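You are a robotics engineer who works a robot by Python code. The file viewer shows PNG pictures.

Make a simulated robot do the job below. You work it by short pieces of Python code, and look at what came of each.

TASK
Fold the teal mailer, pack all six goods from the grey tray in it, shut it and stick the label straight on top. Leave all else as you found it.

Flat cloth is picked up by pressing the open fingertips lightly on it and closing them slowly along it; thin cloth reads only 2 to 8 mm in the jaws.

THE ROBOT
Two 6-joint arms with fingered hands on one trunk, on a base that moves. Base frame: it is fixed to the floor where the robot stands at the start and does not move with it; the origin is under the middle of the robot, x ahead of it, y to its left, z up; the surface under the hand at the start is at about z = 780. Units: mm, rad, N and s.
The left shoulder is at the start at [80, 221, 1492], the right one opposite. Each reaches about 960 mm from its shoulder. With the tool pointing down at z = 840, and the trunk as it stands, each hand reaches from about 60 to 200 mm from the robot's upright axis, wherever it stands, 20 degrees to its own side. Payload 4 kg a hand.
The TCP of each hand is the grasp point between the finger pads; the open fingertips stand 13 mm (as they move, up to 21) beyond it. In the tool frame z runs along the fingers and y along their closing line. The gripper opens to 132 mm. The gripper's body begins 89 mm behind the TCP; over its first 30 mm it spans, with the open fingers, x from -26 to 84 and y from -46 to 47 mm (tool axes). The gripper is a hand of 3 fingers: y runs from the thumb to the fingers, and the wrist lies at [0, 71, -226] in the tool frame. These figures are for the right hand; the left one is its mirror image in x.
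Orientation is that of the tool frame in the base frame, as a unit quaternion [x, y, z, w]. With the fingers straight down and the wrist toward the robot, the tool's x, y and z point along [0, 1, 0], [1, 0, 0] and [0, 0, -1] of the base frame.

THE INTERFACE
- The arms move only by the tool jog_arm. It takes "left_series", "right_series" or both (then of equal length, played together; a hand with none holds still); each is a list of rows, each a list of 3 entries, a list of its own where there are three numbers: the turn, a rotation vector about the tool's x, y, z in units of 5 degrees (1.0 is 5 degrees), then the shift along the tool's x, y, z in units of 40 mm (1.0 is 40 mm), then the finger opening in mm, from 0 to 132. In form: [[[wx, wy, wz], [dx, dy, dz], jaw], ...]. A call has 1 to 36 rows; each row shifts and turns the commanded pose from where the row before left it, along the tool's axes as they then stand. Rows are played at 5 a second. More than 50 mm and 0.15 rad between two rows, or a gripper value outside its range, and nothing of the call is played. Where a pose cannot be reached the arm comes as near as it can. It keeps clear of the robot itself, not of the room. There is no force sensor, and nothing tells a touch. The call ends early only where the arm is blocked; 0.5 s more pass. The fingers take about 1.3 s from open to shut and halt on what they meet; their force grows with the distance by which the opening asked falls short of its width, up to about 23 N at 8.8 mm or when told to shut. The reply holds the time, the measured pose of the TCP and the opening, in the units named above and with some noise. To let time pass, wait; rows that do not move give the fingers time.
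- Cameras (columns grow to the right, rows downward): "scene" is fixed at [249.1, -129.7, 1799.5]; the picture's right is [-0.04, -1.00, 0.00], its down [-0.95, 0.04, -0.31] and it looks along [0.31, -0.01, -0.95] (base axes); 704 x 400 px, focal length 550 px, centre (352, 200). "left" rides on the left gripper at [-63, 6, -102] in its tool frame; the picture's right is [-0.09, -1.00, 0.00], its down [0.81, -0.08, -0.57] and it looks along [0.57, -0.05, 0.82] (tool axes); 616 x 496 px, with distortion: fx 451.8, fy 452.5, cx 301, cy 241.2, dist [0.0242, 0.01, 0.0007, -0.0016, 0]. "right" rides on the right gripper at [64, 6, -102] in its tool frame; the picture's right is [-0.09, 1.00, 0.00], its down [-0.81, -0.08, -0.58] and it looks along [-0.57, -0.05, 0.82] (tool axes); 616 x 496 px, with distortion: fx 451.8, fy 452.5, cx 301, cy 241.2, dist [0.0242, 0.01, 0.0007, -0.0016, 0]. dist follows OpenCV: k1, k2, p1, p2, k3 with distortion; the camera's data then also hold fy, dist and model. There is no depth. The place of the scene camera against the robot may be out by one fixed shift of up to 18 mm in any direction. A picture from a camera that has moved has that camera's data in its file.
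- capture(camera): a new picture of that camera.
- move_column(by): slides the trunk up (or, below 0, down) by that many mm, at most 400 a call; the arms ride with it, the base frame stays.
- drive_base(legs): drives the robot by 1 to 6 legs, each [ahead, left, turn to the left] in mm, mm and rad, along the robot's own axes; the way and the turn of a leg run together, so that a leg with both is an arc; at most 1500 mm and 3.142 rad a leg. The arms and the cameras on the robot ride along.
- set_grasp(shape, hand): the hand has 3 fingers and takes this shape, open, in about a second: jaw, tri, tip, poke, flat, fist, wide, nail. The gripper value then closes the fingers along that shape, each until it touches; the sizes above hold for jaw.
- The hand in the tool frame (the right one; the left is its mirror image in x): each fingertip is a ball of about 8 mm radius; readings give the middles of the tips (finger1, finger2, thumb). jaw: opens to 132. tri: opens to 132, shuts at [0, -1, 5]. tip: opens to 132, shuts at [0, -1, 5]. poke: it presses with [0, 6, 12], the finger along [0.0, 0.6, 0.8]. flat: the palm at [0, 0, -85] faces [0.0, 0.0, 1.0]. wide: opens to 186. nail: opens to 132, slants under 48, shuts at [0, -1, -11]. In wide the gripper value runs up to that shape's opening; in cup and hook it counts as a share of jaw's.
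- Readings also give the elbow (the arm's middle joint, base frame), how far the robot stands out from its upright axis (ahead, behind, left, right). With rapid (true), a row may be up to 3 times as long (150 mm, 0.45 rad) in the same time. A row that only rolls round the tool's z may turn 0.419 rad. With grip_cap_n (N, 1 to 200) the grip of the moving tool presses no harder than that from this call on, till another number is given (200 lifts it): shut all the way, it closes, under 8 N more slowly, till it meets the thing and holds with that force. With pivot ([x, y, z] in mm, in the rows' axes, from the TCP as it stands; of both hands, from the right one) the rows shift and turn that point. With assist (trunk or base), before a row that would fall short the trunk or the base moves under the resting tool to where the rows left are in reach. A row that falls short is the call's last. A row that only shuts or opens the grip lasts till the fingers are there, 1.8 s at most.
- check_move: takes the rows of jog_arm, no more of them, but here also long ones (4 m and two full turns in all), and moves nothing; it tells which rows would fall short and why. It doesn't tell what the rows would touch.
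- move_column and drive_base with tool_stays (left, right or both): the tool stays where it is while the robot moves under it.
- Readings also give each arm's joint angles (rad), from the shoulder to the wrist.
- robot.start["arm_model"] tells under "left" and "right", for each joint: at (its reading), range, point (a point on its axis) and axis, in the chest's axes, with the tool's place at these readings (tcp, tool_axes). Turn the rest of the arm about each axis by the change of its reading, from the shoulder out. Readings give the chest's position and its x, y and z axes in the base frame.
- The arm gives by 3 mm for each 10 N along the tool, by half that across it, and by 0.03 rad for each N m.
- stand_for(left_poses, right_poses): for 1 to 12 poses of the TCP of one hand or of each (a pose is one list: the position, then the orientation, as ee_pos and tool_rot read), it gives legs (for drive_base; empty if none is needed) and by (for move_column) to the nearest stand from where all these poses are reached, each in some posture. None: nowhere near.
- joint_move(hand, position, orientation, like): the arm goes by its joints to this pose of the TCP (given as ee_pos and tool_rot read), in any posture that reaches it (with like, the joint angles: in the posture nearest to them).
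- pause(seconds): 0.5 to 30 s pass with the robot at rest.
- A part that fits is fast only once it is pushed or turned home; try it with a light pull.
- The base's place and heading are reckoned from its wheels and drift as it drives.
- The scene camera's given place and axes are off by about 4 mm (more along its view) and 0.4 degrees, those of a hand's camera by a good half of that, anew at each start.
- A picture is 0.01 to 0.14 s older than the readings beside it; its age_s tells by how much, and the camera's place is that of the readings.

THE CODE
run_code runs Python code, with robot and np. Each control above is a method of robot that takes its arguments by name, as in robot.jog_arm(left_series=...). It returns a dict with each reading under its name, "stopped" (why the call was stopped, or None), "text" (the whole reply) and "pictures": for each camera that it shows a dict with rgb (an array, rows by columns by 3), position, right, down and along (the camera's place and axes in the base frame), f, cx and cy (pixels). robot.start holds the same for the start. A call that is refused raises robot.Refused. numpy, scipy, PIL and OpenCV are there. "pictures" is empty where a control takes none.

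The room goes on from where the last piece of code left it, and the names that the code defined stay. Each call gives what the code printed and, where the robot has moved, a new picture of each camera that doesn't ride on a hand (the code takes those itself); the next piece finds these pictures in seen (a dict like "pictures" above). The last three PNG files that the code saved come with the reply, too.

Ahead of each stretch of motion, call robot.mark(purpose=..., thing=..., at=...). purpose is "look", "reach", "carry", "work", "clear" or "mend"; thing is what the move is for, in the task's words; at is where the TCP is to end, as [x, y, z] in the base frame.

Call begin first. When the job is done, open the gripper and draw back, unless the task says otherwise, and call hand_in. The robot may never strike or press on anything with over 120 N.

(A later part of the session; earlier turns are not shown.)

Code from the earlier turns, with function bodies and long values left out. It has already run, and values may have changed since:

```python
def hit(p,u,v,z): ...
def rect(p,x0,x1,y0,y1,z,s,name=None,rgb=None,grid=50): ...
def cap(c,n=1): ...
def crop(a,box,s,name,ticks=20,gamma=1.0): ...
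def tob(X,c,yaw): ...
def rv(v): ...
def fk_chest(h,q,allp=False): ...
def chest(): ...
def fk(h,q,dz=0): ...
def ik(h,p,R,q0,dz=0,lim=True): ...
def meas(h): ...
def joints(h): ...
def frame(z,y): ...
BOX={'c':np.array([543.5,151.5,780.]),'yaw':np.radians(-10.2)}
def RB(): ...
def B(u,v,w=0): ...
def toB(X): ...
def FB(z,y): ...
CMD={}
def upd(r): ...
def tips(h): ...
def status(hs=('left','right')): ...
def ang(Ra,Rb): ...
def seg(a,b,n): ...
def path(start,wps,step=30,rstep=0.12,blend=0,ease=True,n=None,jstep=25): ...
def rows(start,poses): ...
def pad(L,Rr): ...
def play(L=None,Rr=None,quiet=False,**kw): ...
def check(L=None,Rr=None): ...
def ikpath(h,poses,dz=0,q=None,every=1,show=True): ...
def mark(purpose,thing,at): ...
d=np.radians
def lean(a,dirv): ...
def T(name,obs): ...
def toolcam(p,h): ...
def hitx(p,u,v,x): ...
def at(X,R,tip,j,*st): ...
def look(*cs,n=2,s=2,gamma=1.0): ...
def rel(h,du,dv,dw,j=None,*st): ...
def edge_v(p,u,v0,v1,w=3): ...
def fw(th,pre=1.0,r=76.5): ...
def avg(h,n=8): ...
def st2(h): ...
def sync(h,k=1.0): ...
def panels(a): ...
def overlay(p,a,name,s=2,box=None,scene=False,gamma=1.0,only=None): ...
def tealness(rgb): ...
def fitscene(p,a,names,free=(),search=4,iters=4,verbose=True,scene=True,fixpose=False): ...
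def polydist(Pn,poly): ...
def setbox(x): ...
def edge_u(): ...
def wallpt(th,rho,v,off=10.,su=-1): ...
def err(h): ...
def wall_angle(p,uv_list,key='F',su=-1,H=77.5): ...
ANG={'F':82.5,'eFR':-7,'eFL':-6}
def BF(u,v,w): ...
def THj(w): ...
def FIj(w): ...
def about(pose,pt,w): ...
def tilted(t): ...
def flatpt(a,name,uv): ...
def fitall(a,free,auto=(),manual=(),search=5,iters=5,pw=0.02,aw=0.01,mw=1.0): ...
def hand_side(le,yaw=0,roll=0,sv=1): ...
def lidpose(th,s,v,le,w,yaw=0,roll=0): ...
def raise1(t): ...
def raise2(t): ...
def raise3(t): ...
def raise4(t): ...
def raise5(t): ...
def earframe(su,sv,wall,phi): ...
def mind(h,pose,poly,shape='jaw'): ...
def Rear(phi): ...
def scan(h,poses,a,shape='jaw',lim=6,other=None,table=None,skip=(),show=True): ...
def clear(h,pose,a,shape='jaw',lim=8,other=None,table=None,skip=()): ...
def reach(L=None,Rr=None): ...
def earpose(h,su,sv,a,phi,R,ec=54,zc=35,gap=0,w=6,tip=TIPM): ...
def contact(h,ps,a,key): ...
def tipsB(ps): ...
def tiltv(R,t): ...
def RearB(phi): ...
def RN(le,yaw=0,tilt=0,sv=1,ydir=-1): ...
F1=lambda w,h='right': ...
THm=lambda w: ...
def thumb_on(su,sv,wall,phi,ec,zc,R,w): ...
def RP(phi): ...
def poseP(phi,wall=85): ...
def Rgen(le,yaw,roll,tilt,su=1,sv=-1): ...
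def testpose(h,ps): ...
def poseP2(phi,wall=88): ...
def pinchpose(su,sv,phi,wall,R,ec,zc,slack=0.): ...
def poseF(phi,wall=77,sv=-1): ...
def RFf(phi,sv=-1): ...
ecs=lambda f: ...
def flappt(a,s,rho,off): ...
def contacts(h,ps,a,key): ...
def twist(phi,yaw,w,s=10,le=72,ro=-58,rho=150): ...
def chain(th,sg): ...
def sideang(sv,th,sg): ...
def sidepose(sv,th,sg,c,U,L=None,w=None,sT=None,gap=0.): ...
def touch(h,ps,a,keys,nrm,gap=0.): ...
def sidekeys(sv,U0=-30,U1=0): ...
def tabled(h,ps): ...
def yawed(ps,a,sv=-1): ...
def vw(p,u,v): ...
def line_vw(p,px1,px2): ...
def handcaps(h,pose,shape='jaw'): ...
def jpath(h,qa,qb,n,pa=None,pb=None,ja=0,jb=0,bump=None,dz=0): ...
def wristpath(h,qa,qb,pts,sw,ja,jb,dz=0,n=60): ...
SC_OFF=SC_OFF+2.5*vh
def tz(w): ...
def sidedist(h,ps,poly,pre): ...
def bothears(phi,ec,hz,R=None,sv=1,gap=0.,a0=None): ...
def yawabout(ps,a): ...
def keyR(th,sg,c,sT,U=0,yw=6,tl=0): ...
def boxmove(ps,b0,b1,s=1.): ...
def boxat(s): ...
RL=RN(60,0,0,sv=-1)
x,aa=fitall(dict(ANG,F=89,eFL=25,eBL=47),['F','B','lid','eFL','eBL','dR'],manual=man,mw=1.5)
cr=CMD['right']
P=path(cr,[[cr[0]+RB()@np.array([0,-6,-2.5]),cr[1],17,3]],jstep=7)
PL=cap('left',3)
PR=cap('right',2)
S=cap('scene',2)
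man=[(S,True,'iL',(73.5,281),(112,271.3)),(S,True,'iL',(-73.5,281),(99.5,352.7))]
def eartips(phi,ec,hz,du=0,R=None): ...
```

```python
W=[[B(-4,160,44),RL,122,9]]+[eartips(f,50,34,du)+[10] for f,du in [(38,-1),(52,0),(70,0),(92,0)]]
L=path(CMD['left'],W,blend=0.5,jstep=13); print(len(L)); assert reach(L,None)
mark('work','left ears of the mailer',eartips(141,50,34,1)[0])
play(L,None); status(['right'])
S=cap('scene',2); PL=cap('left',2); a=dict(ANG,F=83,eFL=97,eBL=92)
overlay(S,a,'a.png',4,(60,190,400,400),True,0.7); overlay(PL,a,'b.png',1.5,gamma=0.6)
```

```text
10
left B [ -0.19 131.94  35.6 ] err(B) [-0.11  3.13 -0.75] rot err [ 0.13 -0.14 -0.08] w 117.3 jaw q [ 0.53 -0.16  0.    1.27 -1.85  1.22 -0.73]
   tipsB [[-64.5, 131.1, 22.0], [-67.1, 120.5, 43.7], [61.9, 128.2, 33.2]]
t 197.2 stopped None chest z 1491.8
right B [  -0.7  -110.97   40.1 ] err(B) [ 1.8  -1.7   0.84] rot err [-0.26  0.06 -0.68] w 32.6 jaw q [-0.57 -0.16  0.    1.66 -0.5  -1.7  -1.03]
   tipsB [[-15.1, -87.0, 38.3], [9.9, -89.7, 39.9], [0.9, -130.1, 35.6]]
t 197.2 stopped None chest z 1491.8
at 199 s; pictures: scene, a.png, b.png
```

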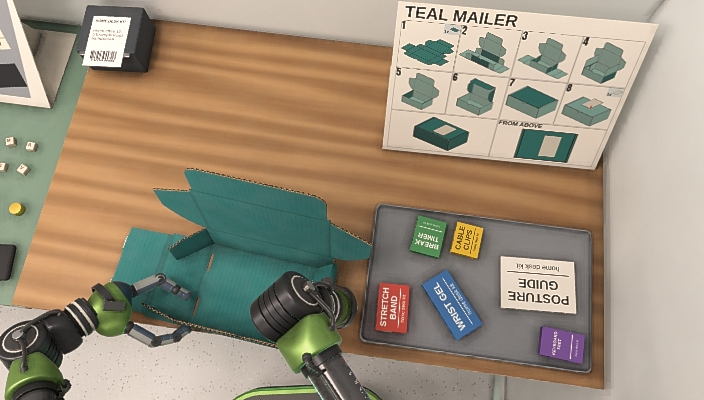

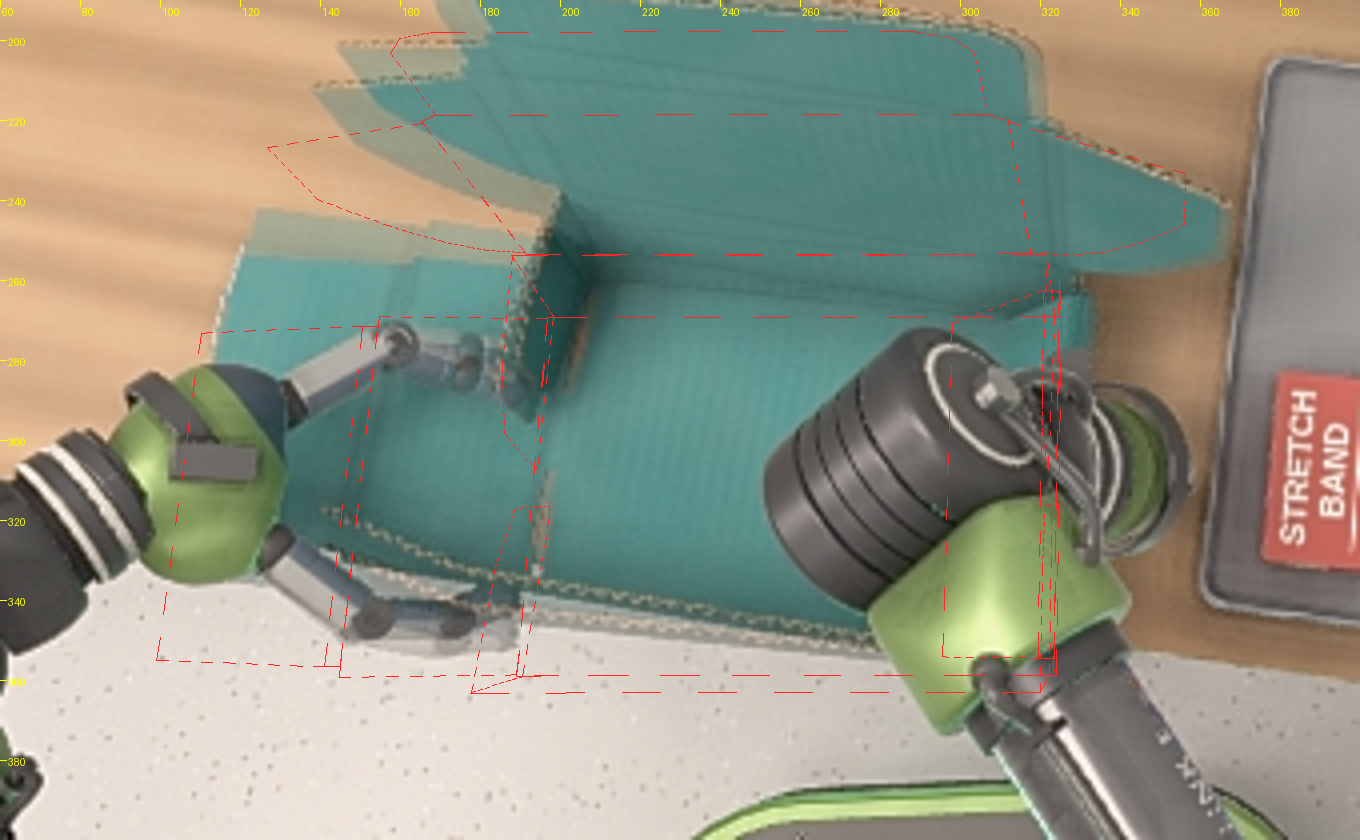

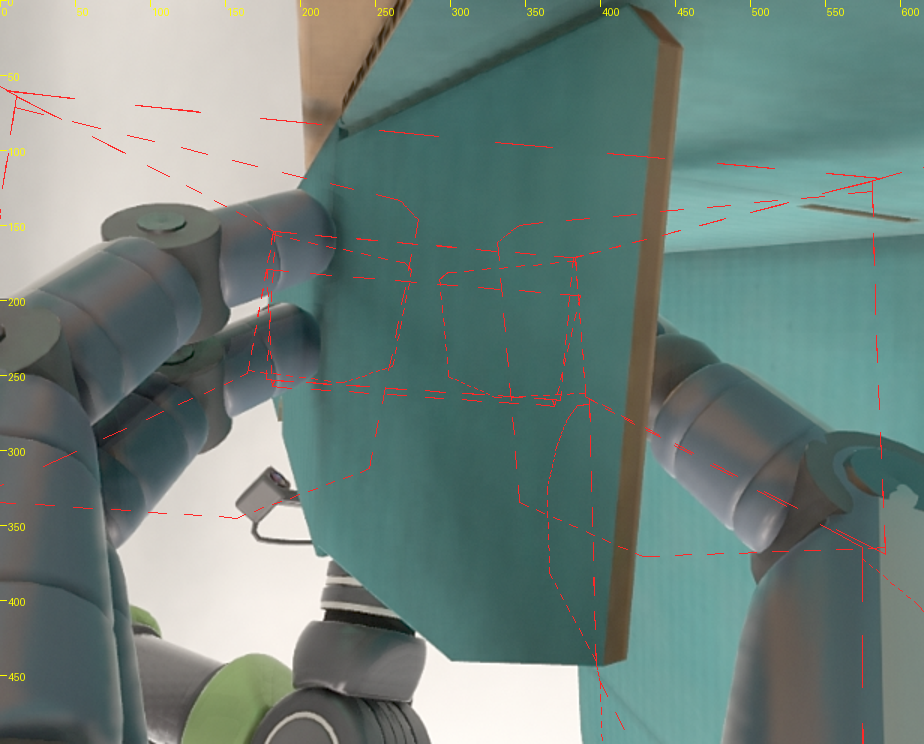

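```python
r=upd(robot.pause(seconds=0.5)); status()
S=cap('scene',3); PL=cap('left',2); PR=cap('right',2)
crop(S,(80,150,400,390),4,'a.png',20,0.7); crop(PL,(0,0,616,496),2,'b.png',50,0.7); crop(PR,(0,0,616,496),1.5,'c.png',50,0.7)
```

```text
left B [  0.06 130.75  35.8 ] err(B) [ 0.14  1.93 -0.55] rot err [ 0.09 -0.1  -0.01] w 54.0 jaw q [ 0.53 -0.16  0.    1.27 -1.84  1.21 -0.73]
   tipsB [[-36.7, 130.1, 22.1], [-37.8, 118.5, 43.2], [34.6, 128.3, 33.6]]
right B [  -0.26 -109.55   39.7 ] err(B) [ 2.24 -0.28  0.44] rot err [-0.14  0.08 -0.79] w 31.5 jaw q [-0.57 -0.16  0.    1.66 -0.49 -1.7  -1.03]
   tipsB [[-14.1, -84.1, 38.5], [10.9, -91.0, 39.6], [1.3, -128.7, 35.1]]
t 199.4 stopped None chest z 1491.9
at 199 s; pictures: scene, a.png, b.png, c.png
```

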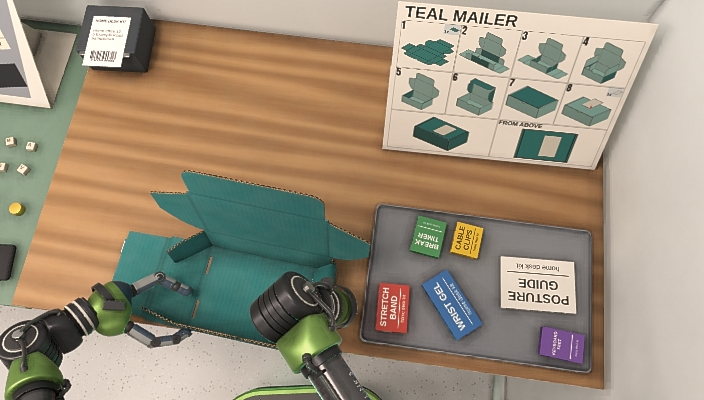

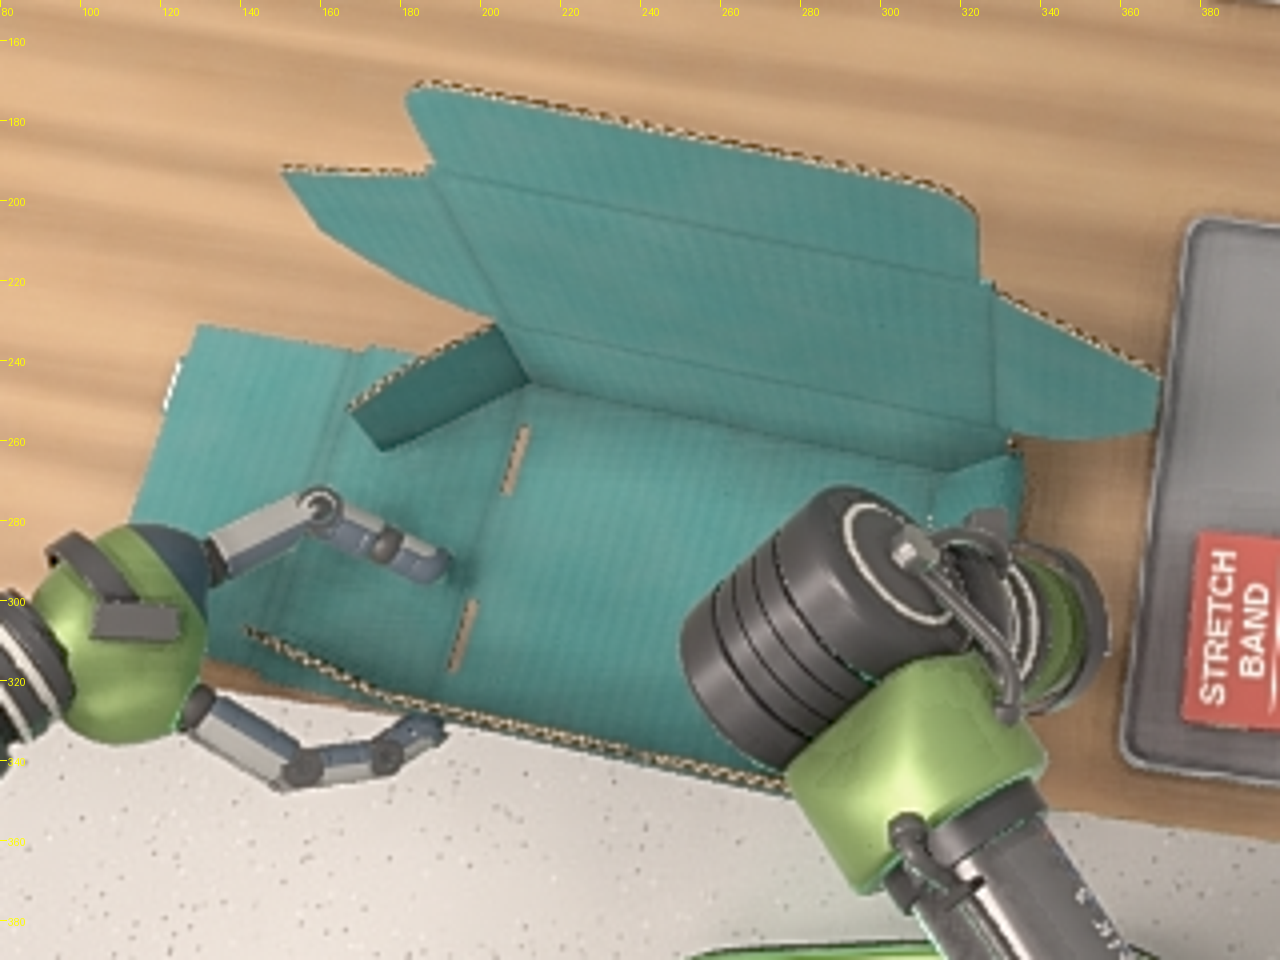

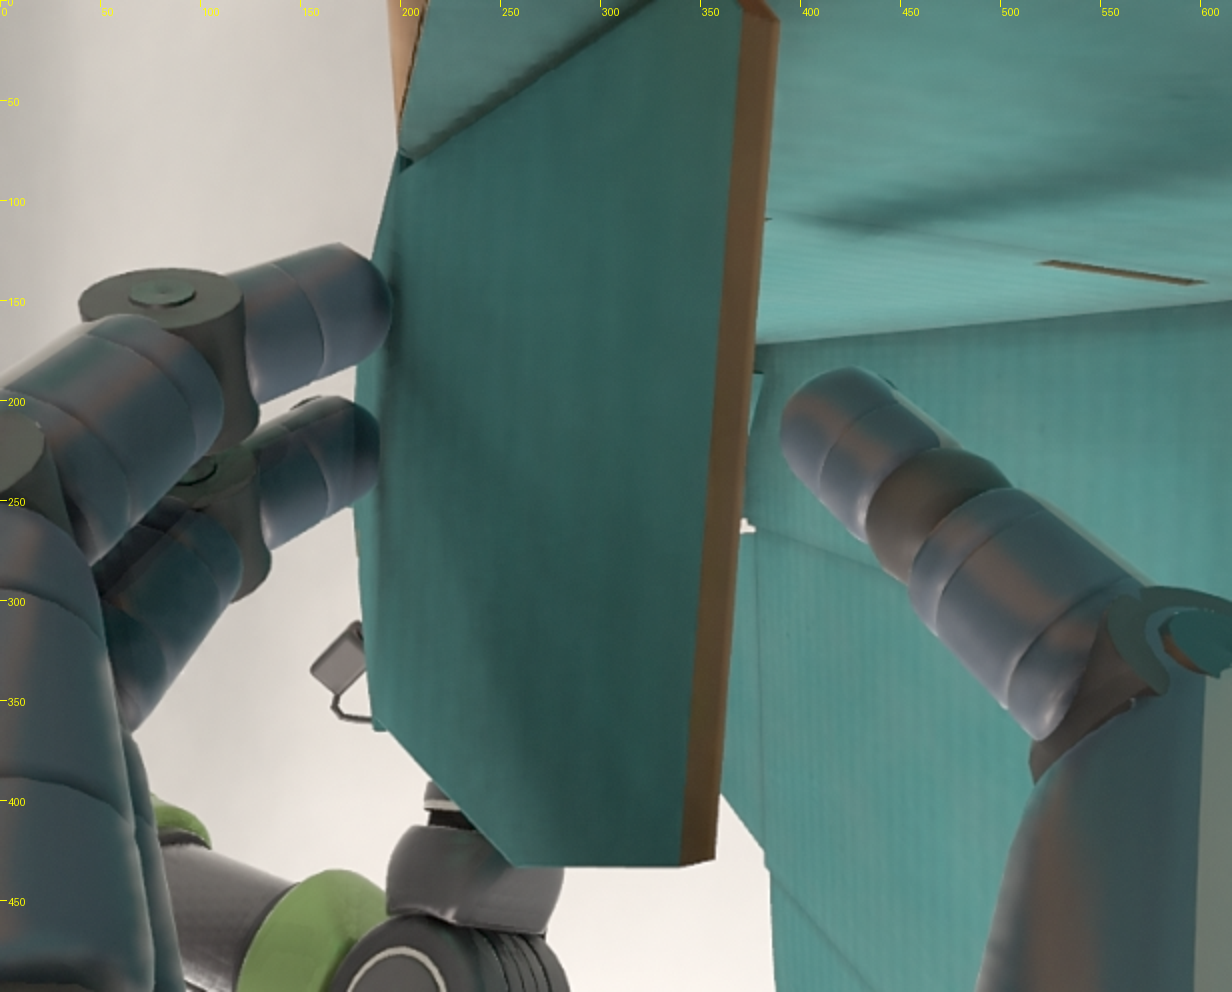

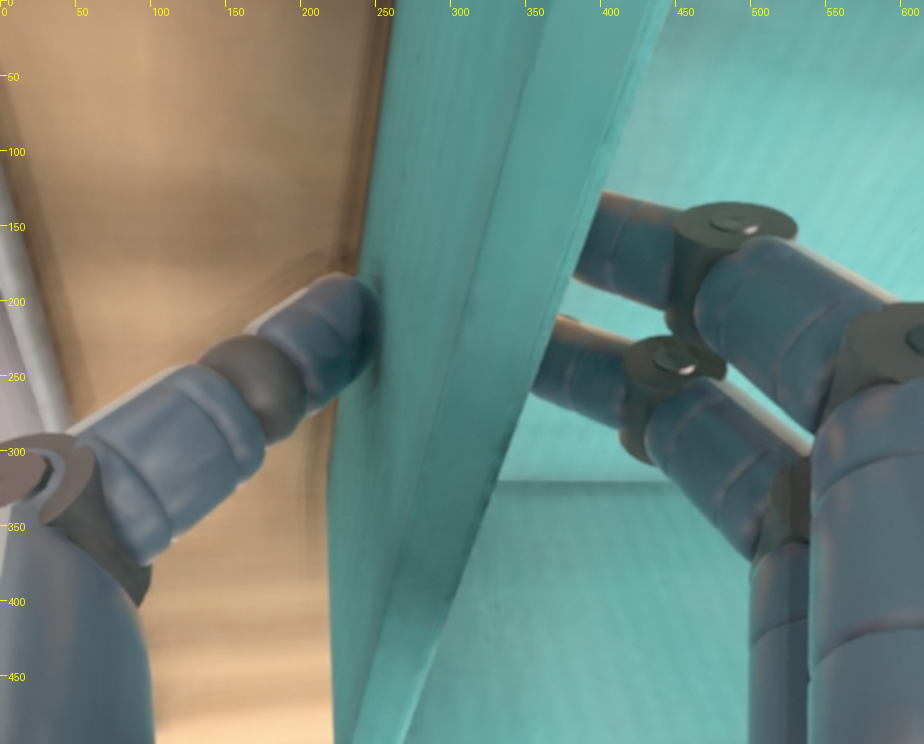

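```python
setbox([400,22,-13])
man=[(S,True,'iL',(73.5,281),(129.5,231)),(S,True,'dL',(281,177.5),(150.7,191.5)),(S,True,'dR',(225,-177.5),(369,257)),(S,True,'dR',(281,-177.5),(370,243.5)),(S,True,'base',(42,114),(208.7,264.8)),(S,True,'base',(-42,114),(195.7,308.7)),(S,True,'eBL',(138,191.5),(167.3,251.7)),(S,True,'eBL',(84,190),(175.8,262.3)),(S,True,'eFL',(-138,191.5),(141,307.3)),(S,True,'sL',(81,199),(171.5,236.3)),(S,True,'base',(80.5,117),(212.5,245.5)),(S,True,'F',(-158,-60),(277,347)),
(PL,False,'base',(26,114),(519,131)),(PL,False,'base',(58,114),(602,141)),(PL,False,'eFL',(-138,191.5),(349,431)),(PL,False,'F',(-158,117),(190,363)),(PL,False,'base',(-80.5,117),(201,78))]
man=[m_ for m_ in man if m_[3]!=(-158,-60)]
x,aa=fitall(dict(ANG,F=91,B=81,eFL=15,eBL=43),['F','B','lid','eFL','eBL','dR'],manual=man,mw=1.5); setbox(x); ANG.update({k:round(float(aa[k]),1) for k in ['F','B','lid','eFL','eBL']},rR=67,iR=90,sR=91)
overlay(S,ANG,'a.png',4,(80,150,400,390),True,0.7); status(); print(edge_u())
RL=RN(58,0,0,sv=-1)
def closedpush(su,phi,yaw,ec=56,zc=32,wall=82):
    a=dict(ANG); a['F' if su<0 else 'B']=wall; R=rv([0,0,d(yaw)])@RL
    ps=earpose('left',su,1,a,phi,R,ec=ec,zc=zc,w=8,tip=np.array([0,0,4.7])); key='e'+('F' if su<0 else 'B')+'L'; a[key]=phi
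    return ps,a,key
q=joints('left')
for su,phi,yaw in [(-1,12,25),(-1,30,22),(-1,50,14),(-1,70,6),(-1,90,0),(-1,110,-5),(-1,128,-10),(-1,143,-14),(1,40,-15),(1,60,-8),(1,90,0),(1,110,5),(1,128,10),(1,143,14)]:
    ps,a,key=closedpush(su,phi,yaw); q,e=ik('left',ps[0],ps[1],q)
    if su>0: a['eFL']=80
    print(su,phi,np.round(toB(ps[0])),contact('left',ps,a,key),round(e,1),np.round(q,2),clear('left',ps,a,lim=12,skip=(key,))[:3])
```

```text
fit [396.6  24.9 -14.5] {'F': 92.5, 'B': 82.1, 'lid': 0.2, 'eFL': 12.1, 'eBL': 40.7, 'dR': 8.8} n 0 rms 0.23 manual [ 0.2 -0.1  0.2  0.  -1.5 -1.2  0.   0.3  0.2  0.3 -0.3  1.   0.1  0.3  0.4 -0.9  0.   0.7  0.6 -0.5  1.  -0.6  4.  -2.2  1.2 -1.8 -0.  -4.4 -0.1  2.3 -3.1 -2.6]
left B [-51.38 126.07  35.8 ] err(B) [-0.27  1.92 -0.55] rot err [ 0.11 -0.08 -0.01] w 54.0 jaw q [ 0.53 -0.16  0.    1.27 -1.84  1.21 -0.73]
   tipsB [[-87.2, 117.6, 22.1], [-85.8, 106.1, 43.2], [-17.1, 131.0, 33.6]]
right B [  -0.77 -108.84   39.7 ] err(B) [2.25 0.2  0.44] rot err [-0.15  0.05 -0.79] w 31.5 jaw q [-0.57 -0.16  0.    1.66 -0.49 -1.7  -1.03]
   tipsB [[-19.7, -86.9, 38.5], [6.2, -88.3, 39.6], [4.9, -127.2, 35.1]]
t 199.4 stopped None chest z 1491.9
-68.7719419959014
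-1 12 [-95. 180.  34.] (-0.0, 'thd', array([-80., 192.,  38.])) 0.0 [ 0.82 -0.22  0.    1.34 -1.9   1.27 -0.75] []
-1 30 [-74. 178.  34.] (-0.0, 'thd', array([-60., 179.,  32.])) 0.0 [ 0.73 -0.17  0.    1.29 -1.89  1.24 -0.74] [(11.4, 'f2d', 'sL')]
-1 50 [-52. 169.  34.] (-0.0, 'thd', array([-39., 168.,  32.])) 0.0 [ 0.62 -0.09  0.    1.21 -1.9   1.27 -0.74] [(10.9, 'f2d', 'sL')]
-1 70 [-37. 153.  34.] (0.0, 'f1d', array([-47., 141.,  42.])) 0.0 [ 0.52 -0.02  0.    1.14 -1.91  1.3  -0.76] [(10.9, 'f2d', 'sL')]
-1 90 [-28. 137.  34.] (-0.0, 'f1d', array([-40., 126.,  42.])) 0.0 [ 0.45  0.03  0.    1.08 -1.92  1.33 -0.78] [(10.9, 'f2d', 'sL')]
-1 110 [-25. 119.  34.] (0.0, 'f1d', array([-38., 109.,  42.])) 0.0 [ 0.39  0.05  0.    1.05 -1.93  1.34 -0.79] [(10.9, 'f2d', 'sL'), (11.0, 'f2d', 'base')]
-1 128 [-27. 102.  34.] (-0.0, 'f1d', array([-41.,  94.,  42.])) 0.0 [ 0.33  0.07  0.    1.04 -1.94  1.37 -0.8 ] [(10.9, 'f2d', 'base')]
-1 143 [-33.  89.  34.] (-0.0, 'f1d', array([-47.,  81.,  42.])) 0.0 [ 0.29  0.07  0.    1.03 -1.95  1.39 -0.81] [(10.9, 'f2d', 'base')]
1 40 [ 67. 178.  34.] (-0.0, 'f1d', array([ 53., 171.,  42.])) 14.1 [ 0.34  0.62  0.    0.21 -1.93  1.29 -1.12] [(10.9, 'f2d', 'sL')]
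1 60 [ 47. 167.  34.] (-0.0, 'f1d', array([ 33., 158.,  42.])) 3.1 [ 0.37  0.65  0.    0.03 -1.83  1.25 -1.21] [(10.9, 'f2d', 'sL')]
1 90 [ 28. 137.  34.] (0.0, 'f1d', array([ 16., 126.,  42.])) 26.3 [ 0.37  0.59  0.    0.03 -1.72  1.24 -1.22] [(1.2, 'f1m', 'eFL'), (2.5, 'f1d', 'eFL'), (10.9, 'f2d', 'sL')]
1 110 [ 27. 114.  34.] (0.0, 'thd', array([ 40., 112.,  32.])) 38.0 [ 0.34  0.55  0.    0.03 -1.62  1.21 -1.24] [(-9.6, 'f1m', 'eFL'), (-8.6, 'f2m', 'eFL'), (-5.2, 'f2d', 'eFL')]
1 128 [30. 99. 34.] (0.0, 'thd', array([43., 97., 32.])) 46.5 [ 0.32  0.52  0.    0.03 -1.51  1.18 -1.26] [(-10.7, 'f2m', 'eFL'), (-6.0, 'f1p', 'eFL'), (-5.9, 'f2p', 'eFL')]
1 143 [35. 87. 34.] (0.0, 'thd', array([49., 86., 32.])) 52.1 [ 0.29  0.5   0.    0.03 -1.42  1.15 -1.28] [(-11.9, 'f2p', 'eFL'), (-2.4, 'f2m', 'eFL'), (3.7, 'f1p', 'eFL')]
at 199 s; pictures: a.png
```

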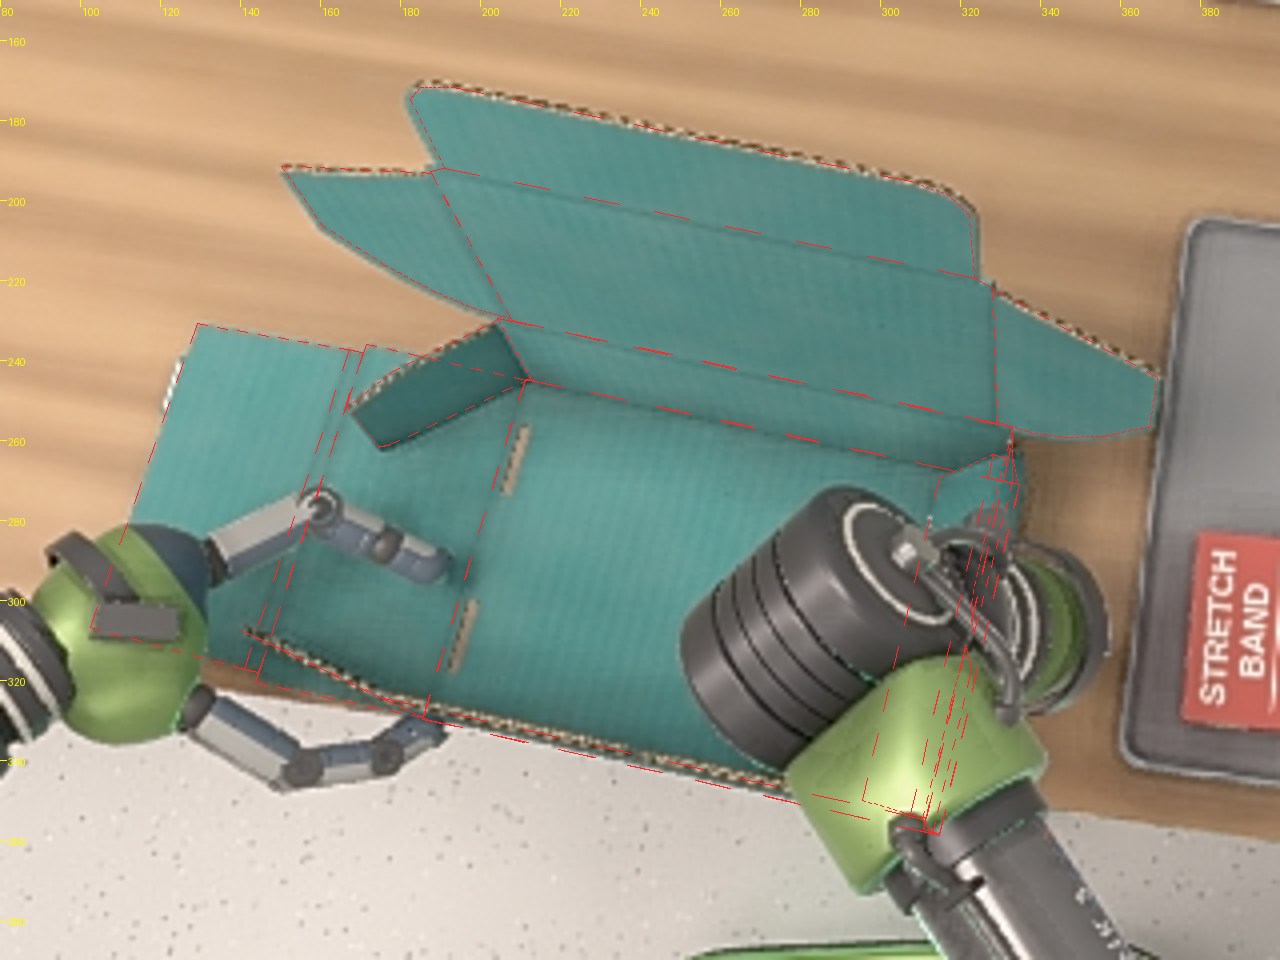

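```python
import datetime, inspect
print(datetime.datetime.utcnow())
a=cap('scene','A_s'); b=cap('left','A_l'); c=cap('right','A_r')
print(BOX, ANG)
print(CMD)
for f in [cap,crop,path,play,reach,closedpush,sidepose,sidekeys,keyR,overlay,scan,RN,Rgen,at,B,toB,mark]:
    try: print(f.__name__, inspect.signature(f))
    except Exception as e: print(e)
```

```text
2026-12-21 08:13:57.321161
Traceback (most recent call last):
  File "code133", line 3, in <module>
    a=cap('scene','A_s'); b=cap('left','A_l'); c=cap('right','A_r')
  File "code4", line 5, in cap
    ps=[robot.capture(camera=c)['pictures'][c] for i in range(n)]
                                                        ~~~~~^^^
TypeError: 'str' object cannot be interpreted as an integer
at 199 s; pictures: none, as the robot has not moved
```

```python
ps=cap('scene',2); pl=cap('left',2); pr=cap('right',2)
print(type(ps), ps.keys() if isinstance(ps,dict) else None)
crop(ps,(0,0,704,400),2,'A_s.png',ticks=50)
crop(pl,(0,0,616,496),2,'A_l.png',ticks=50)
crop(pr,(0,0,616,496),2,'A_r.png',ticks=50)
status()
```

```text
<class 'dict'> dict_keys(['position', 'right', 'down', 'along', 'f', 'cx', 'cy', 'age_s', 'rgb'])
left B [-51.38 126.07  35.8 ] err(B) [-0.27  1.92 -0.55] rot err [ 0.11 -0.08 -0.01] w 54.0 jaw q [ 0.53 -0.16  0.    1.27 -1.84  1.21 -0.73]
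   tipsB [[-87.2, 117.6, 22.1], [-85.8, 106.1, 43.2], [-17.1, 131.0, 33.6]]
right B [  -0.77 -108.84   39.7 ] err(B) [2.25 0.2  0.44] rot err [-0.15  0.05 -0.79] w 31.5 jaw q [-0.57 -0.16  0.    1.66 -0.49 -1.7  -1.03]
   tipsB [[-19.7, -86.9, 38.5], [6.2, -88.3, 39.6], [4.9, -127.2, 35.1]]
t 199.4 stopped None chest z 1491.9
at 199 s; pictures: A_s.png, A_l.png, A_r.png
```

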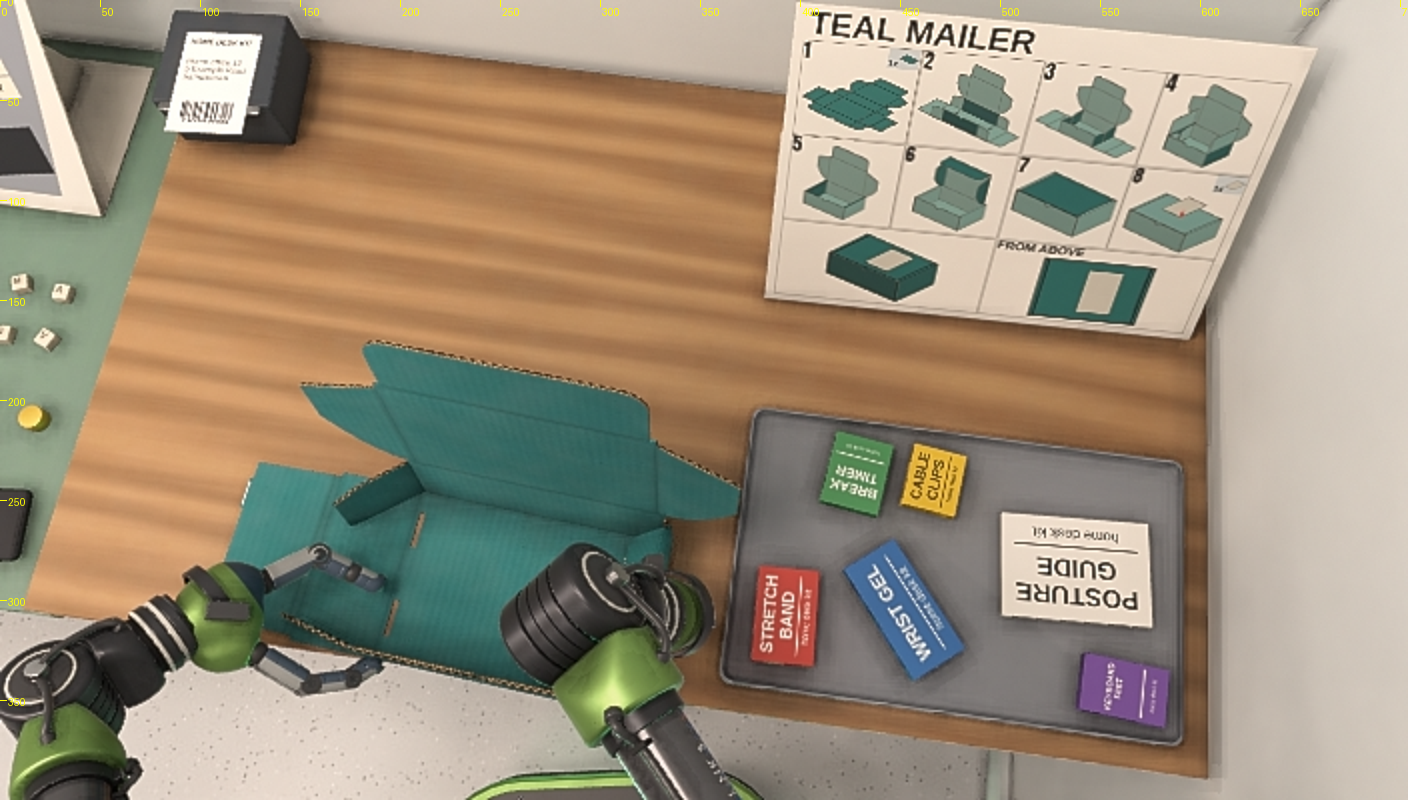

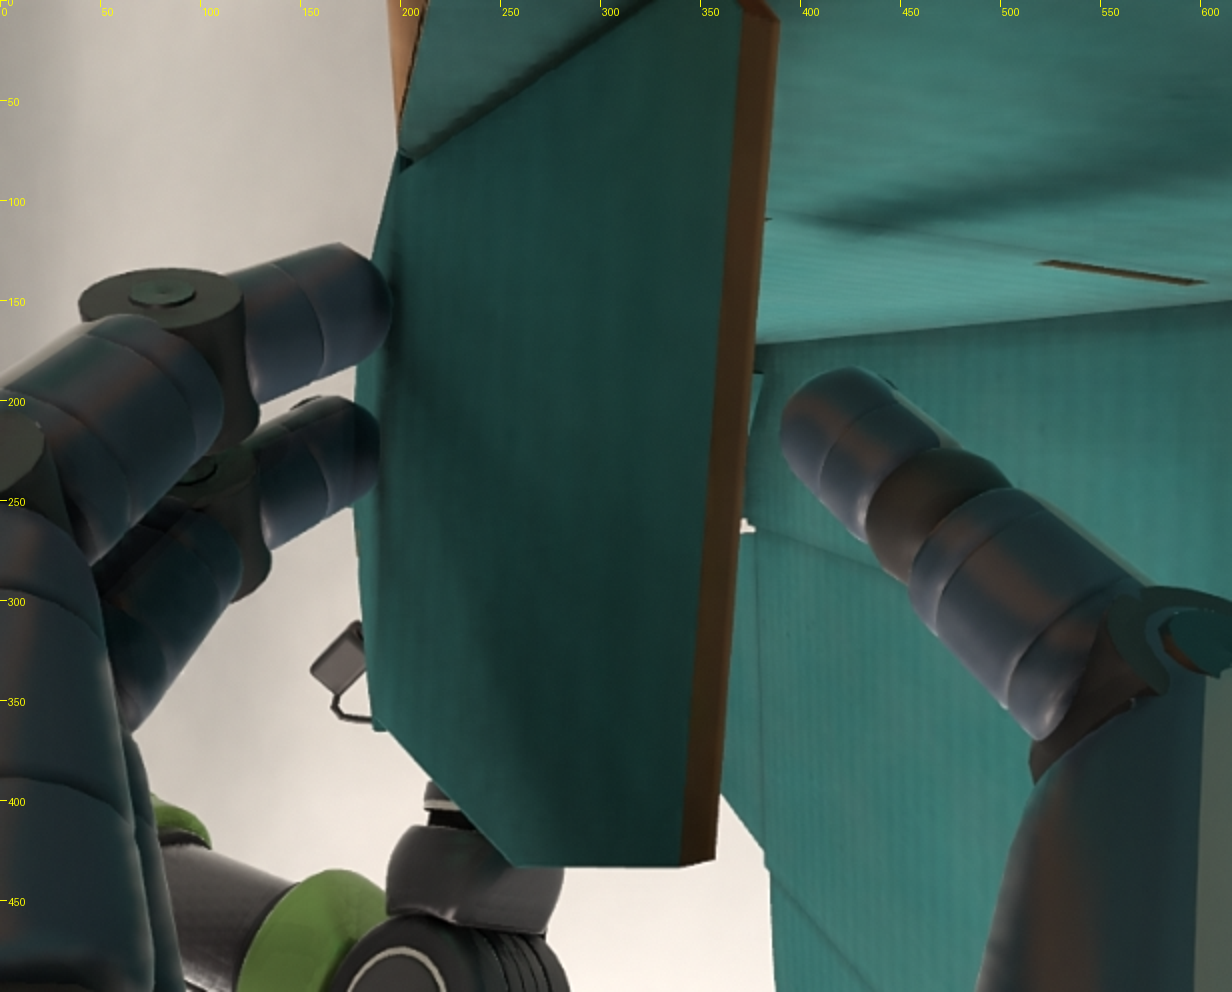

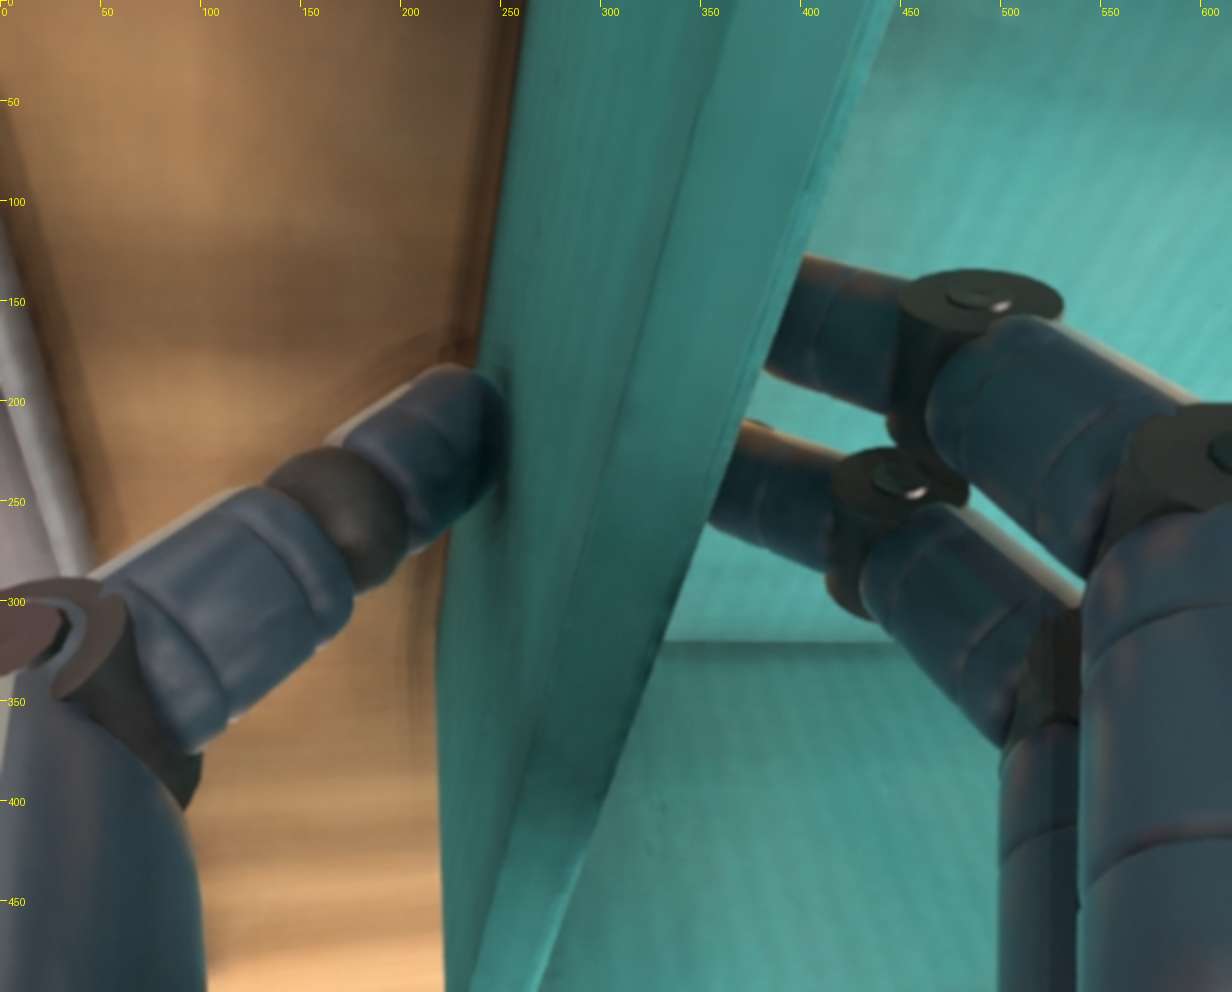

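```python
b0=[396.63,25.47,-14.52]; setbox(b0)
RL=RN(58,sv=-1)
ql=joints('left'); qr=joints('right')
def tipF(w): return np.array([0,w/2+8,5.])
def tipT(w): return np.array([0,-w/2-9,4.5])
P=[]
for phi,w in ((41,26),(60,26),(78,26),(90,26),(115,36),(143,57)):
    o,s,e,n=earframe(1,1,82,phi); q=o+e*56+n*10; q=q+s*(30-q[2])/s[2]
    P.append(at(B(*q),RL,tipT(w),w))
P.insert(0,[P[0][0]+RB()@[15,35,5],RL,26])
for dz in (0,-60,-100,-150):
    print('dz',dz)
    ikpath('left',P,dz,q=ql)
    ikpath('right',[CMD['right'][:3],keyR(89,172,50,26,0,0,0)],dz,q=qr)
```

```text
dz 0
left ik err max 0.0 at 2 min [ 0.26  0.02  0.    0.56 -1.9   1.16 -0.93] max [ 0.46  0.4   0.    1.08 -1.85  1.28 -0.73] end [ 0.26  0.02  0.    1.08 -1.85  1.16 -0.73]
right ik err max 0.0 at 1 min [-0.57 -0.16  0.    1.58 -0.49 -1.85 -1.04] max [-0.51 -0.09  0.    1.65 -0.38 -1.69 -0.85] end [-0.51 -0.09  0.    1.58 -0.38 -1.85 -0.85]
dz -60
left ik err max 0.0 at 4 min [ 0.26 -0.06  0.    1.01 -1.95  1.23 -0.64] max [ 0.46  0.25  0.    1.37 -1.93  1.38 -0.52] end [ 0.26 -0.06  0.    1.37 -1.93  1.23 -0.52]
right ik err max 0.4 at 1 min [-0.57 -0.17  0.    1.77 -0.51 -2.01 -1.13] max [-0.51 -0.11  0.    1.84 -0.41 -1.84 -0.92] end [-0.51 -0.11  0.    1.77 -0.41 -2.01 -0.92]
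dz -100
left ik err max 0.0 at 0 min [ 0.26 -0.1   0.    1.2  -1.98  1.27 -0.51] max [ 0.46  0.2   0.    1.53 -1.97  1.44 -0.4 ] end [ 0.26 -0.1   0.    1.53 -1.97  1.27 -0.4 ]
right ik err max 18.9 at 1 min [-0.57 -0.17  0.    1.91 -0.53 -2.01 -1.19] max [-0.49 -0.16  0.    1.95 -0.42 -1.94 -0.98] end [-0.49 -0.16  0.    1.91 -0.42 -2.01 -0.98]
dz -150
left ik err max 0.0 at 6 min [ 0.26 -0.12  0.    1.39 -2.01  1.33 -0.36] max [ 0.46  0.17  0.    1.7  -1.99  1.5  -0.26] end [ 0.26 -0.12  0.    1.7  -2.01  1.33 -0.26]
right ik err max 40.8 at 1 min [-0.56 -0.2   0.    2.07 -0.55 -2.01 -1.27] max [-0.47 -0.17  0.    2.09 -0.42 -2.01 -1.04] end [-0.47 -0.2   0.    2.07 -0.42 -2.01 -1.04]
at 199 s; pictures: none, as the robot has not moved
```

```python
ANG.update(F=82,B=82,eFL=12,eBL=41)
keys=[(12,20),(30,18),(50,12),(70,5),(90,0),(110,-5),(125,-9),(138,-12)]
KP=[closedpush(-1,p,y,ec=56,zc=29,wall=84) for p,y in keys]
for (p,y),(ps,a,key) in zip(keys,KP):
    print(p,toB(ps[0]),contacts('left',ps,a,key), clear('left',ps,a,lim=7,table=-200,skip=(key,)))
k0=KP[0][0]
w1=[B(-70,150,36),CMD['left'][1],54]
w2=[B(-74,212,36),rv([0,0,d(18)])@RL,50]
w3=[B(-100,214,34),k0[1],8]
w4=[k0[0]+RB()@[-7,3,0],k0[1],8]
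Pa=path(CMD['left'],[w1,w2,w3],step=26,blend=0.5,jstep=14)
scan('left',Pa,ANG,lim=8,table=-200)
Pb=path(w3,[w4]+[k[0][:3] for k in KP],step=16,blend=0.4)
print(len(Pa),len(Pb))
ikpath('left',Pa+Pb)
print(reach(Pa+Pb))
```

```text
12 [-94.77 180.11  31.49] {'thd': -0.0, 'thm': 0.5} []
30 [-72.6  178.55  31.49] {'f1d': 11.4, 'thd': -0.0, 'thm': 5.2} []
50 [-51.37 169.09  31.49] {'f1d': 5.7, 'thd': -0.0, 'thm': 9.2} []
70 [-35.36 152.51  31.49] {'f1d': 0.2, 'thd': 0.0} []
90 [-27.08 136.9   31.49] {'f1d': -0.0, 'thd': 6.1} []
110 [-23.8  119.12  31.49] {'f1d': 0.0, 'f1m': 8.6, 'f2d': 11.6, 'thd': 11.9} []
125 [-25.19 105.09  31.49] {'f1d': -0.0, 'f1m': 5.0, 'f2d': 10.2} []
138 [-29.29  93.25  31.49] {'f1d': 0.0, 'f1m': 1.6, 'f2d': 8.7, 'f2m': 10.3} []
left near: [(-6.5, 0, 'f1d', 'F'), (-6.1, 0, 'f1d', 'eFL'), (1.1, 0, 'f2d', 'eFL'), (4.0, 0, 'f2d', 'F')]
8 12
left ik err max 0.0 at 18 min [ 0.31 -0.17  0.    1.02 -1.95  1.24 -0.82] max [ 0.87  0.07  0.    1.28 -1.86  1.39 -0.73] end [ 0.31  0.07  0.    1.02 -1.94  1.37 -0.82]
True
at 199 s; pictures: scene
```

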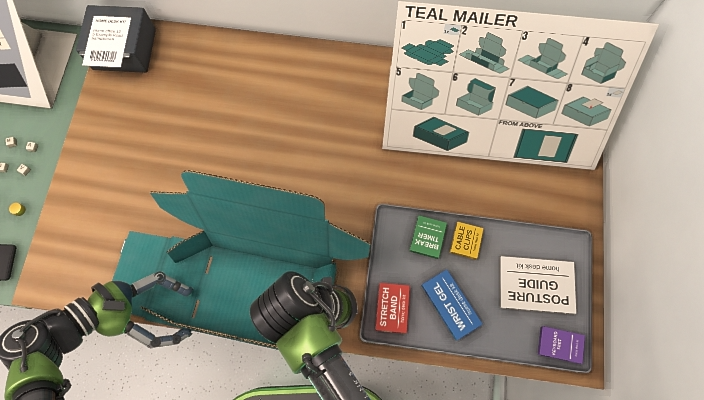

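```python
mark('reach','teal mailer front left ear',w3[0])
Rr=path(CMD['right'],[rel('right',0,0,-7)],n=4)
play(Pa,Rr)
ps=cap('scene',2); pl=cap('left',1)
overlay(ps,ANG,'A_s.png',s=4,box=(90,150,390,370),scene=True)
overlay(pl,ANG,'A_l.png',s=2)
```

```text
left B [-99.75 215.92  32.8 ] err(B) [ 0.25  1.92 -1.2 ] rot err [-0.03 -0.25  0.12] w 7.0 jaw q [ 0.88 -0.11  0.    1.23 -1.95  1.4  -0.8 ]
   tipsB [[-112.1, 213.4, 19.5], [-107.4, 202.1, 40.5], [-86.6, 216.7, 31.2]]
right B [  -0.71 -109.44   38.  ] err(B) [2.15 0.17 5.74] rot err [ 0.19 -0.36 -0.48] w 33.1 jaw q [-0.57 -0.16  0.    1.66 -0.49 -1.68 -1.03]
   tipsB [[-20.4, -87.5, 37.3], [5.2, -88.3, 39.3], [5.1, -126.9, 33.1]]
t 202.4 stopped None chest z 1491.9
at 202 s; pictures: scene, A_s.png, A_l.png
```

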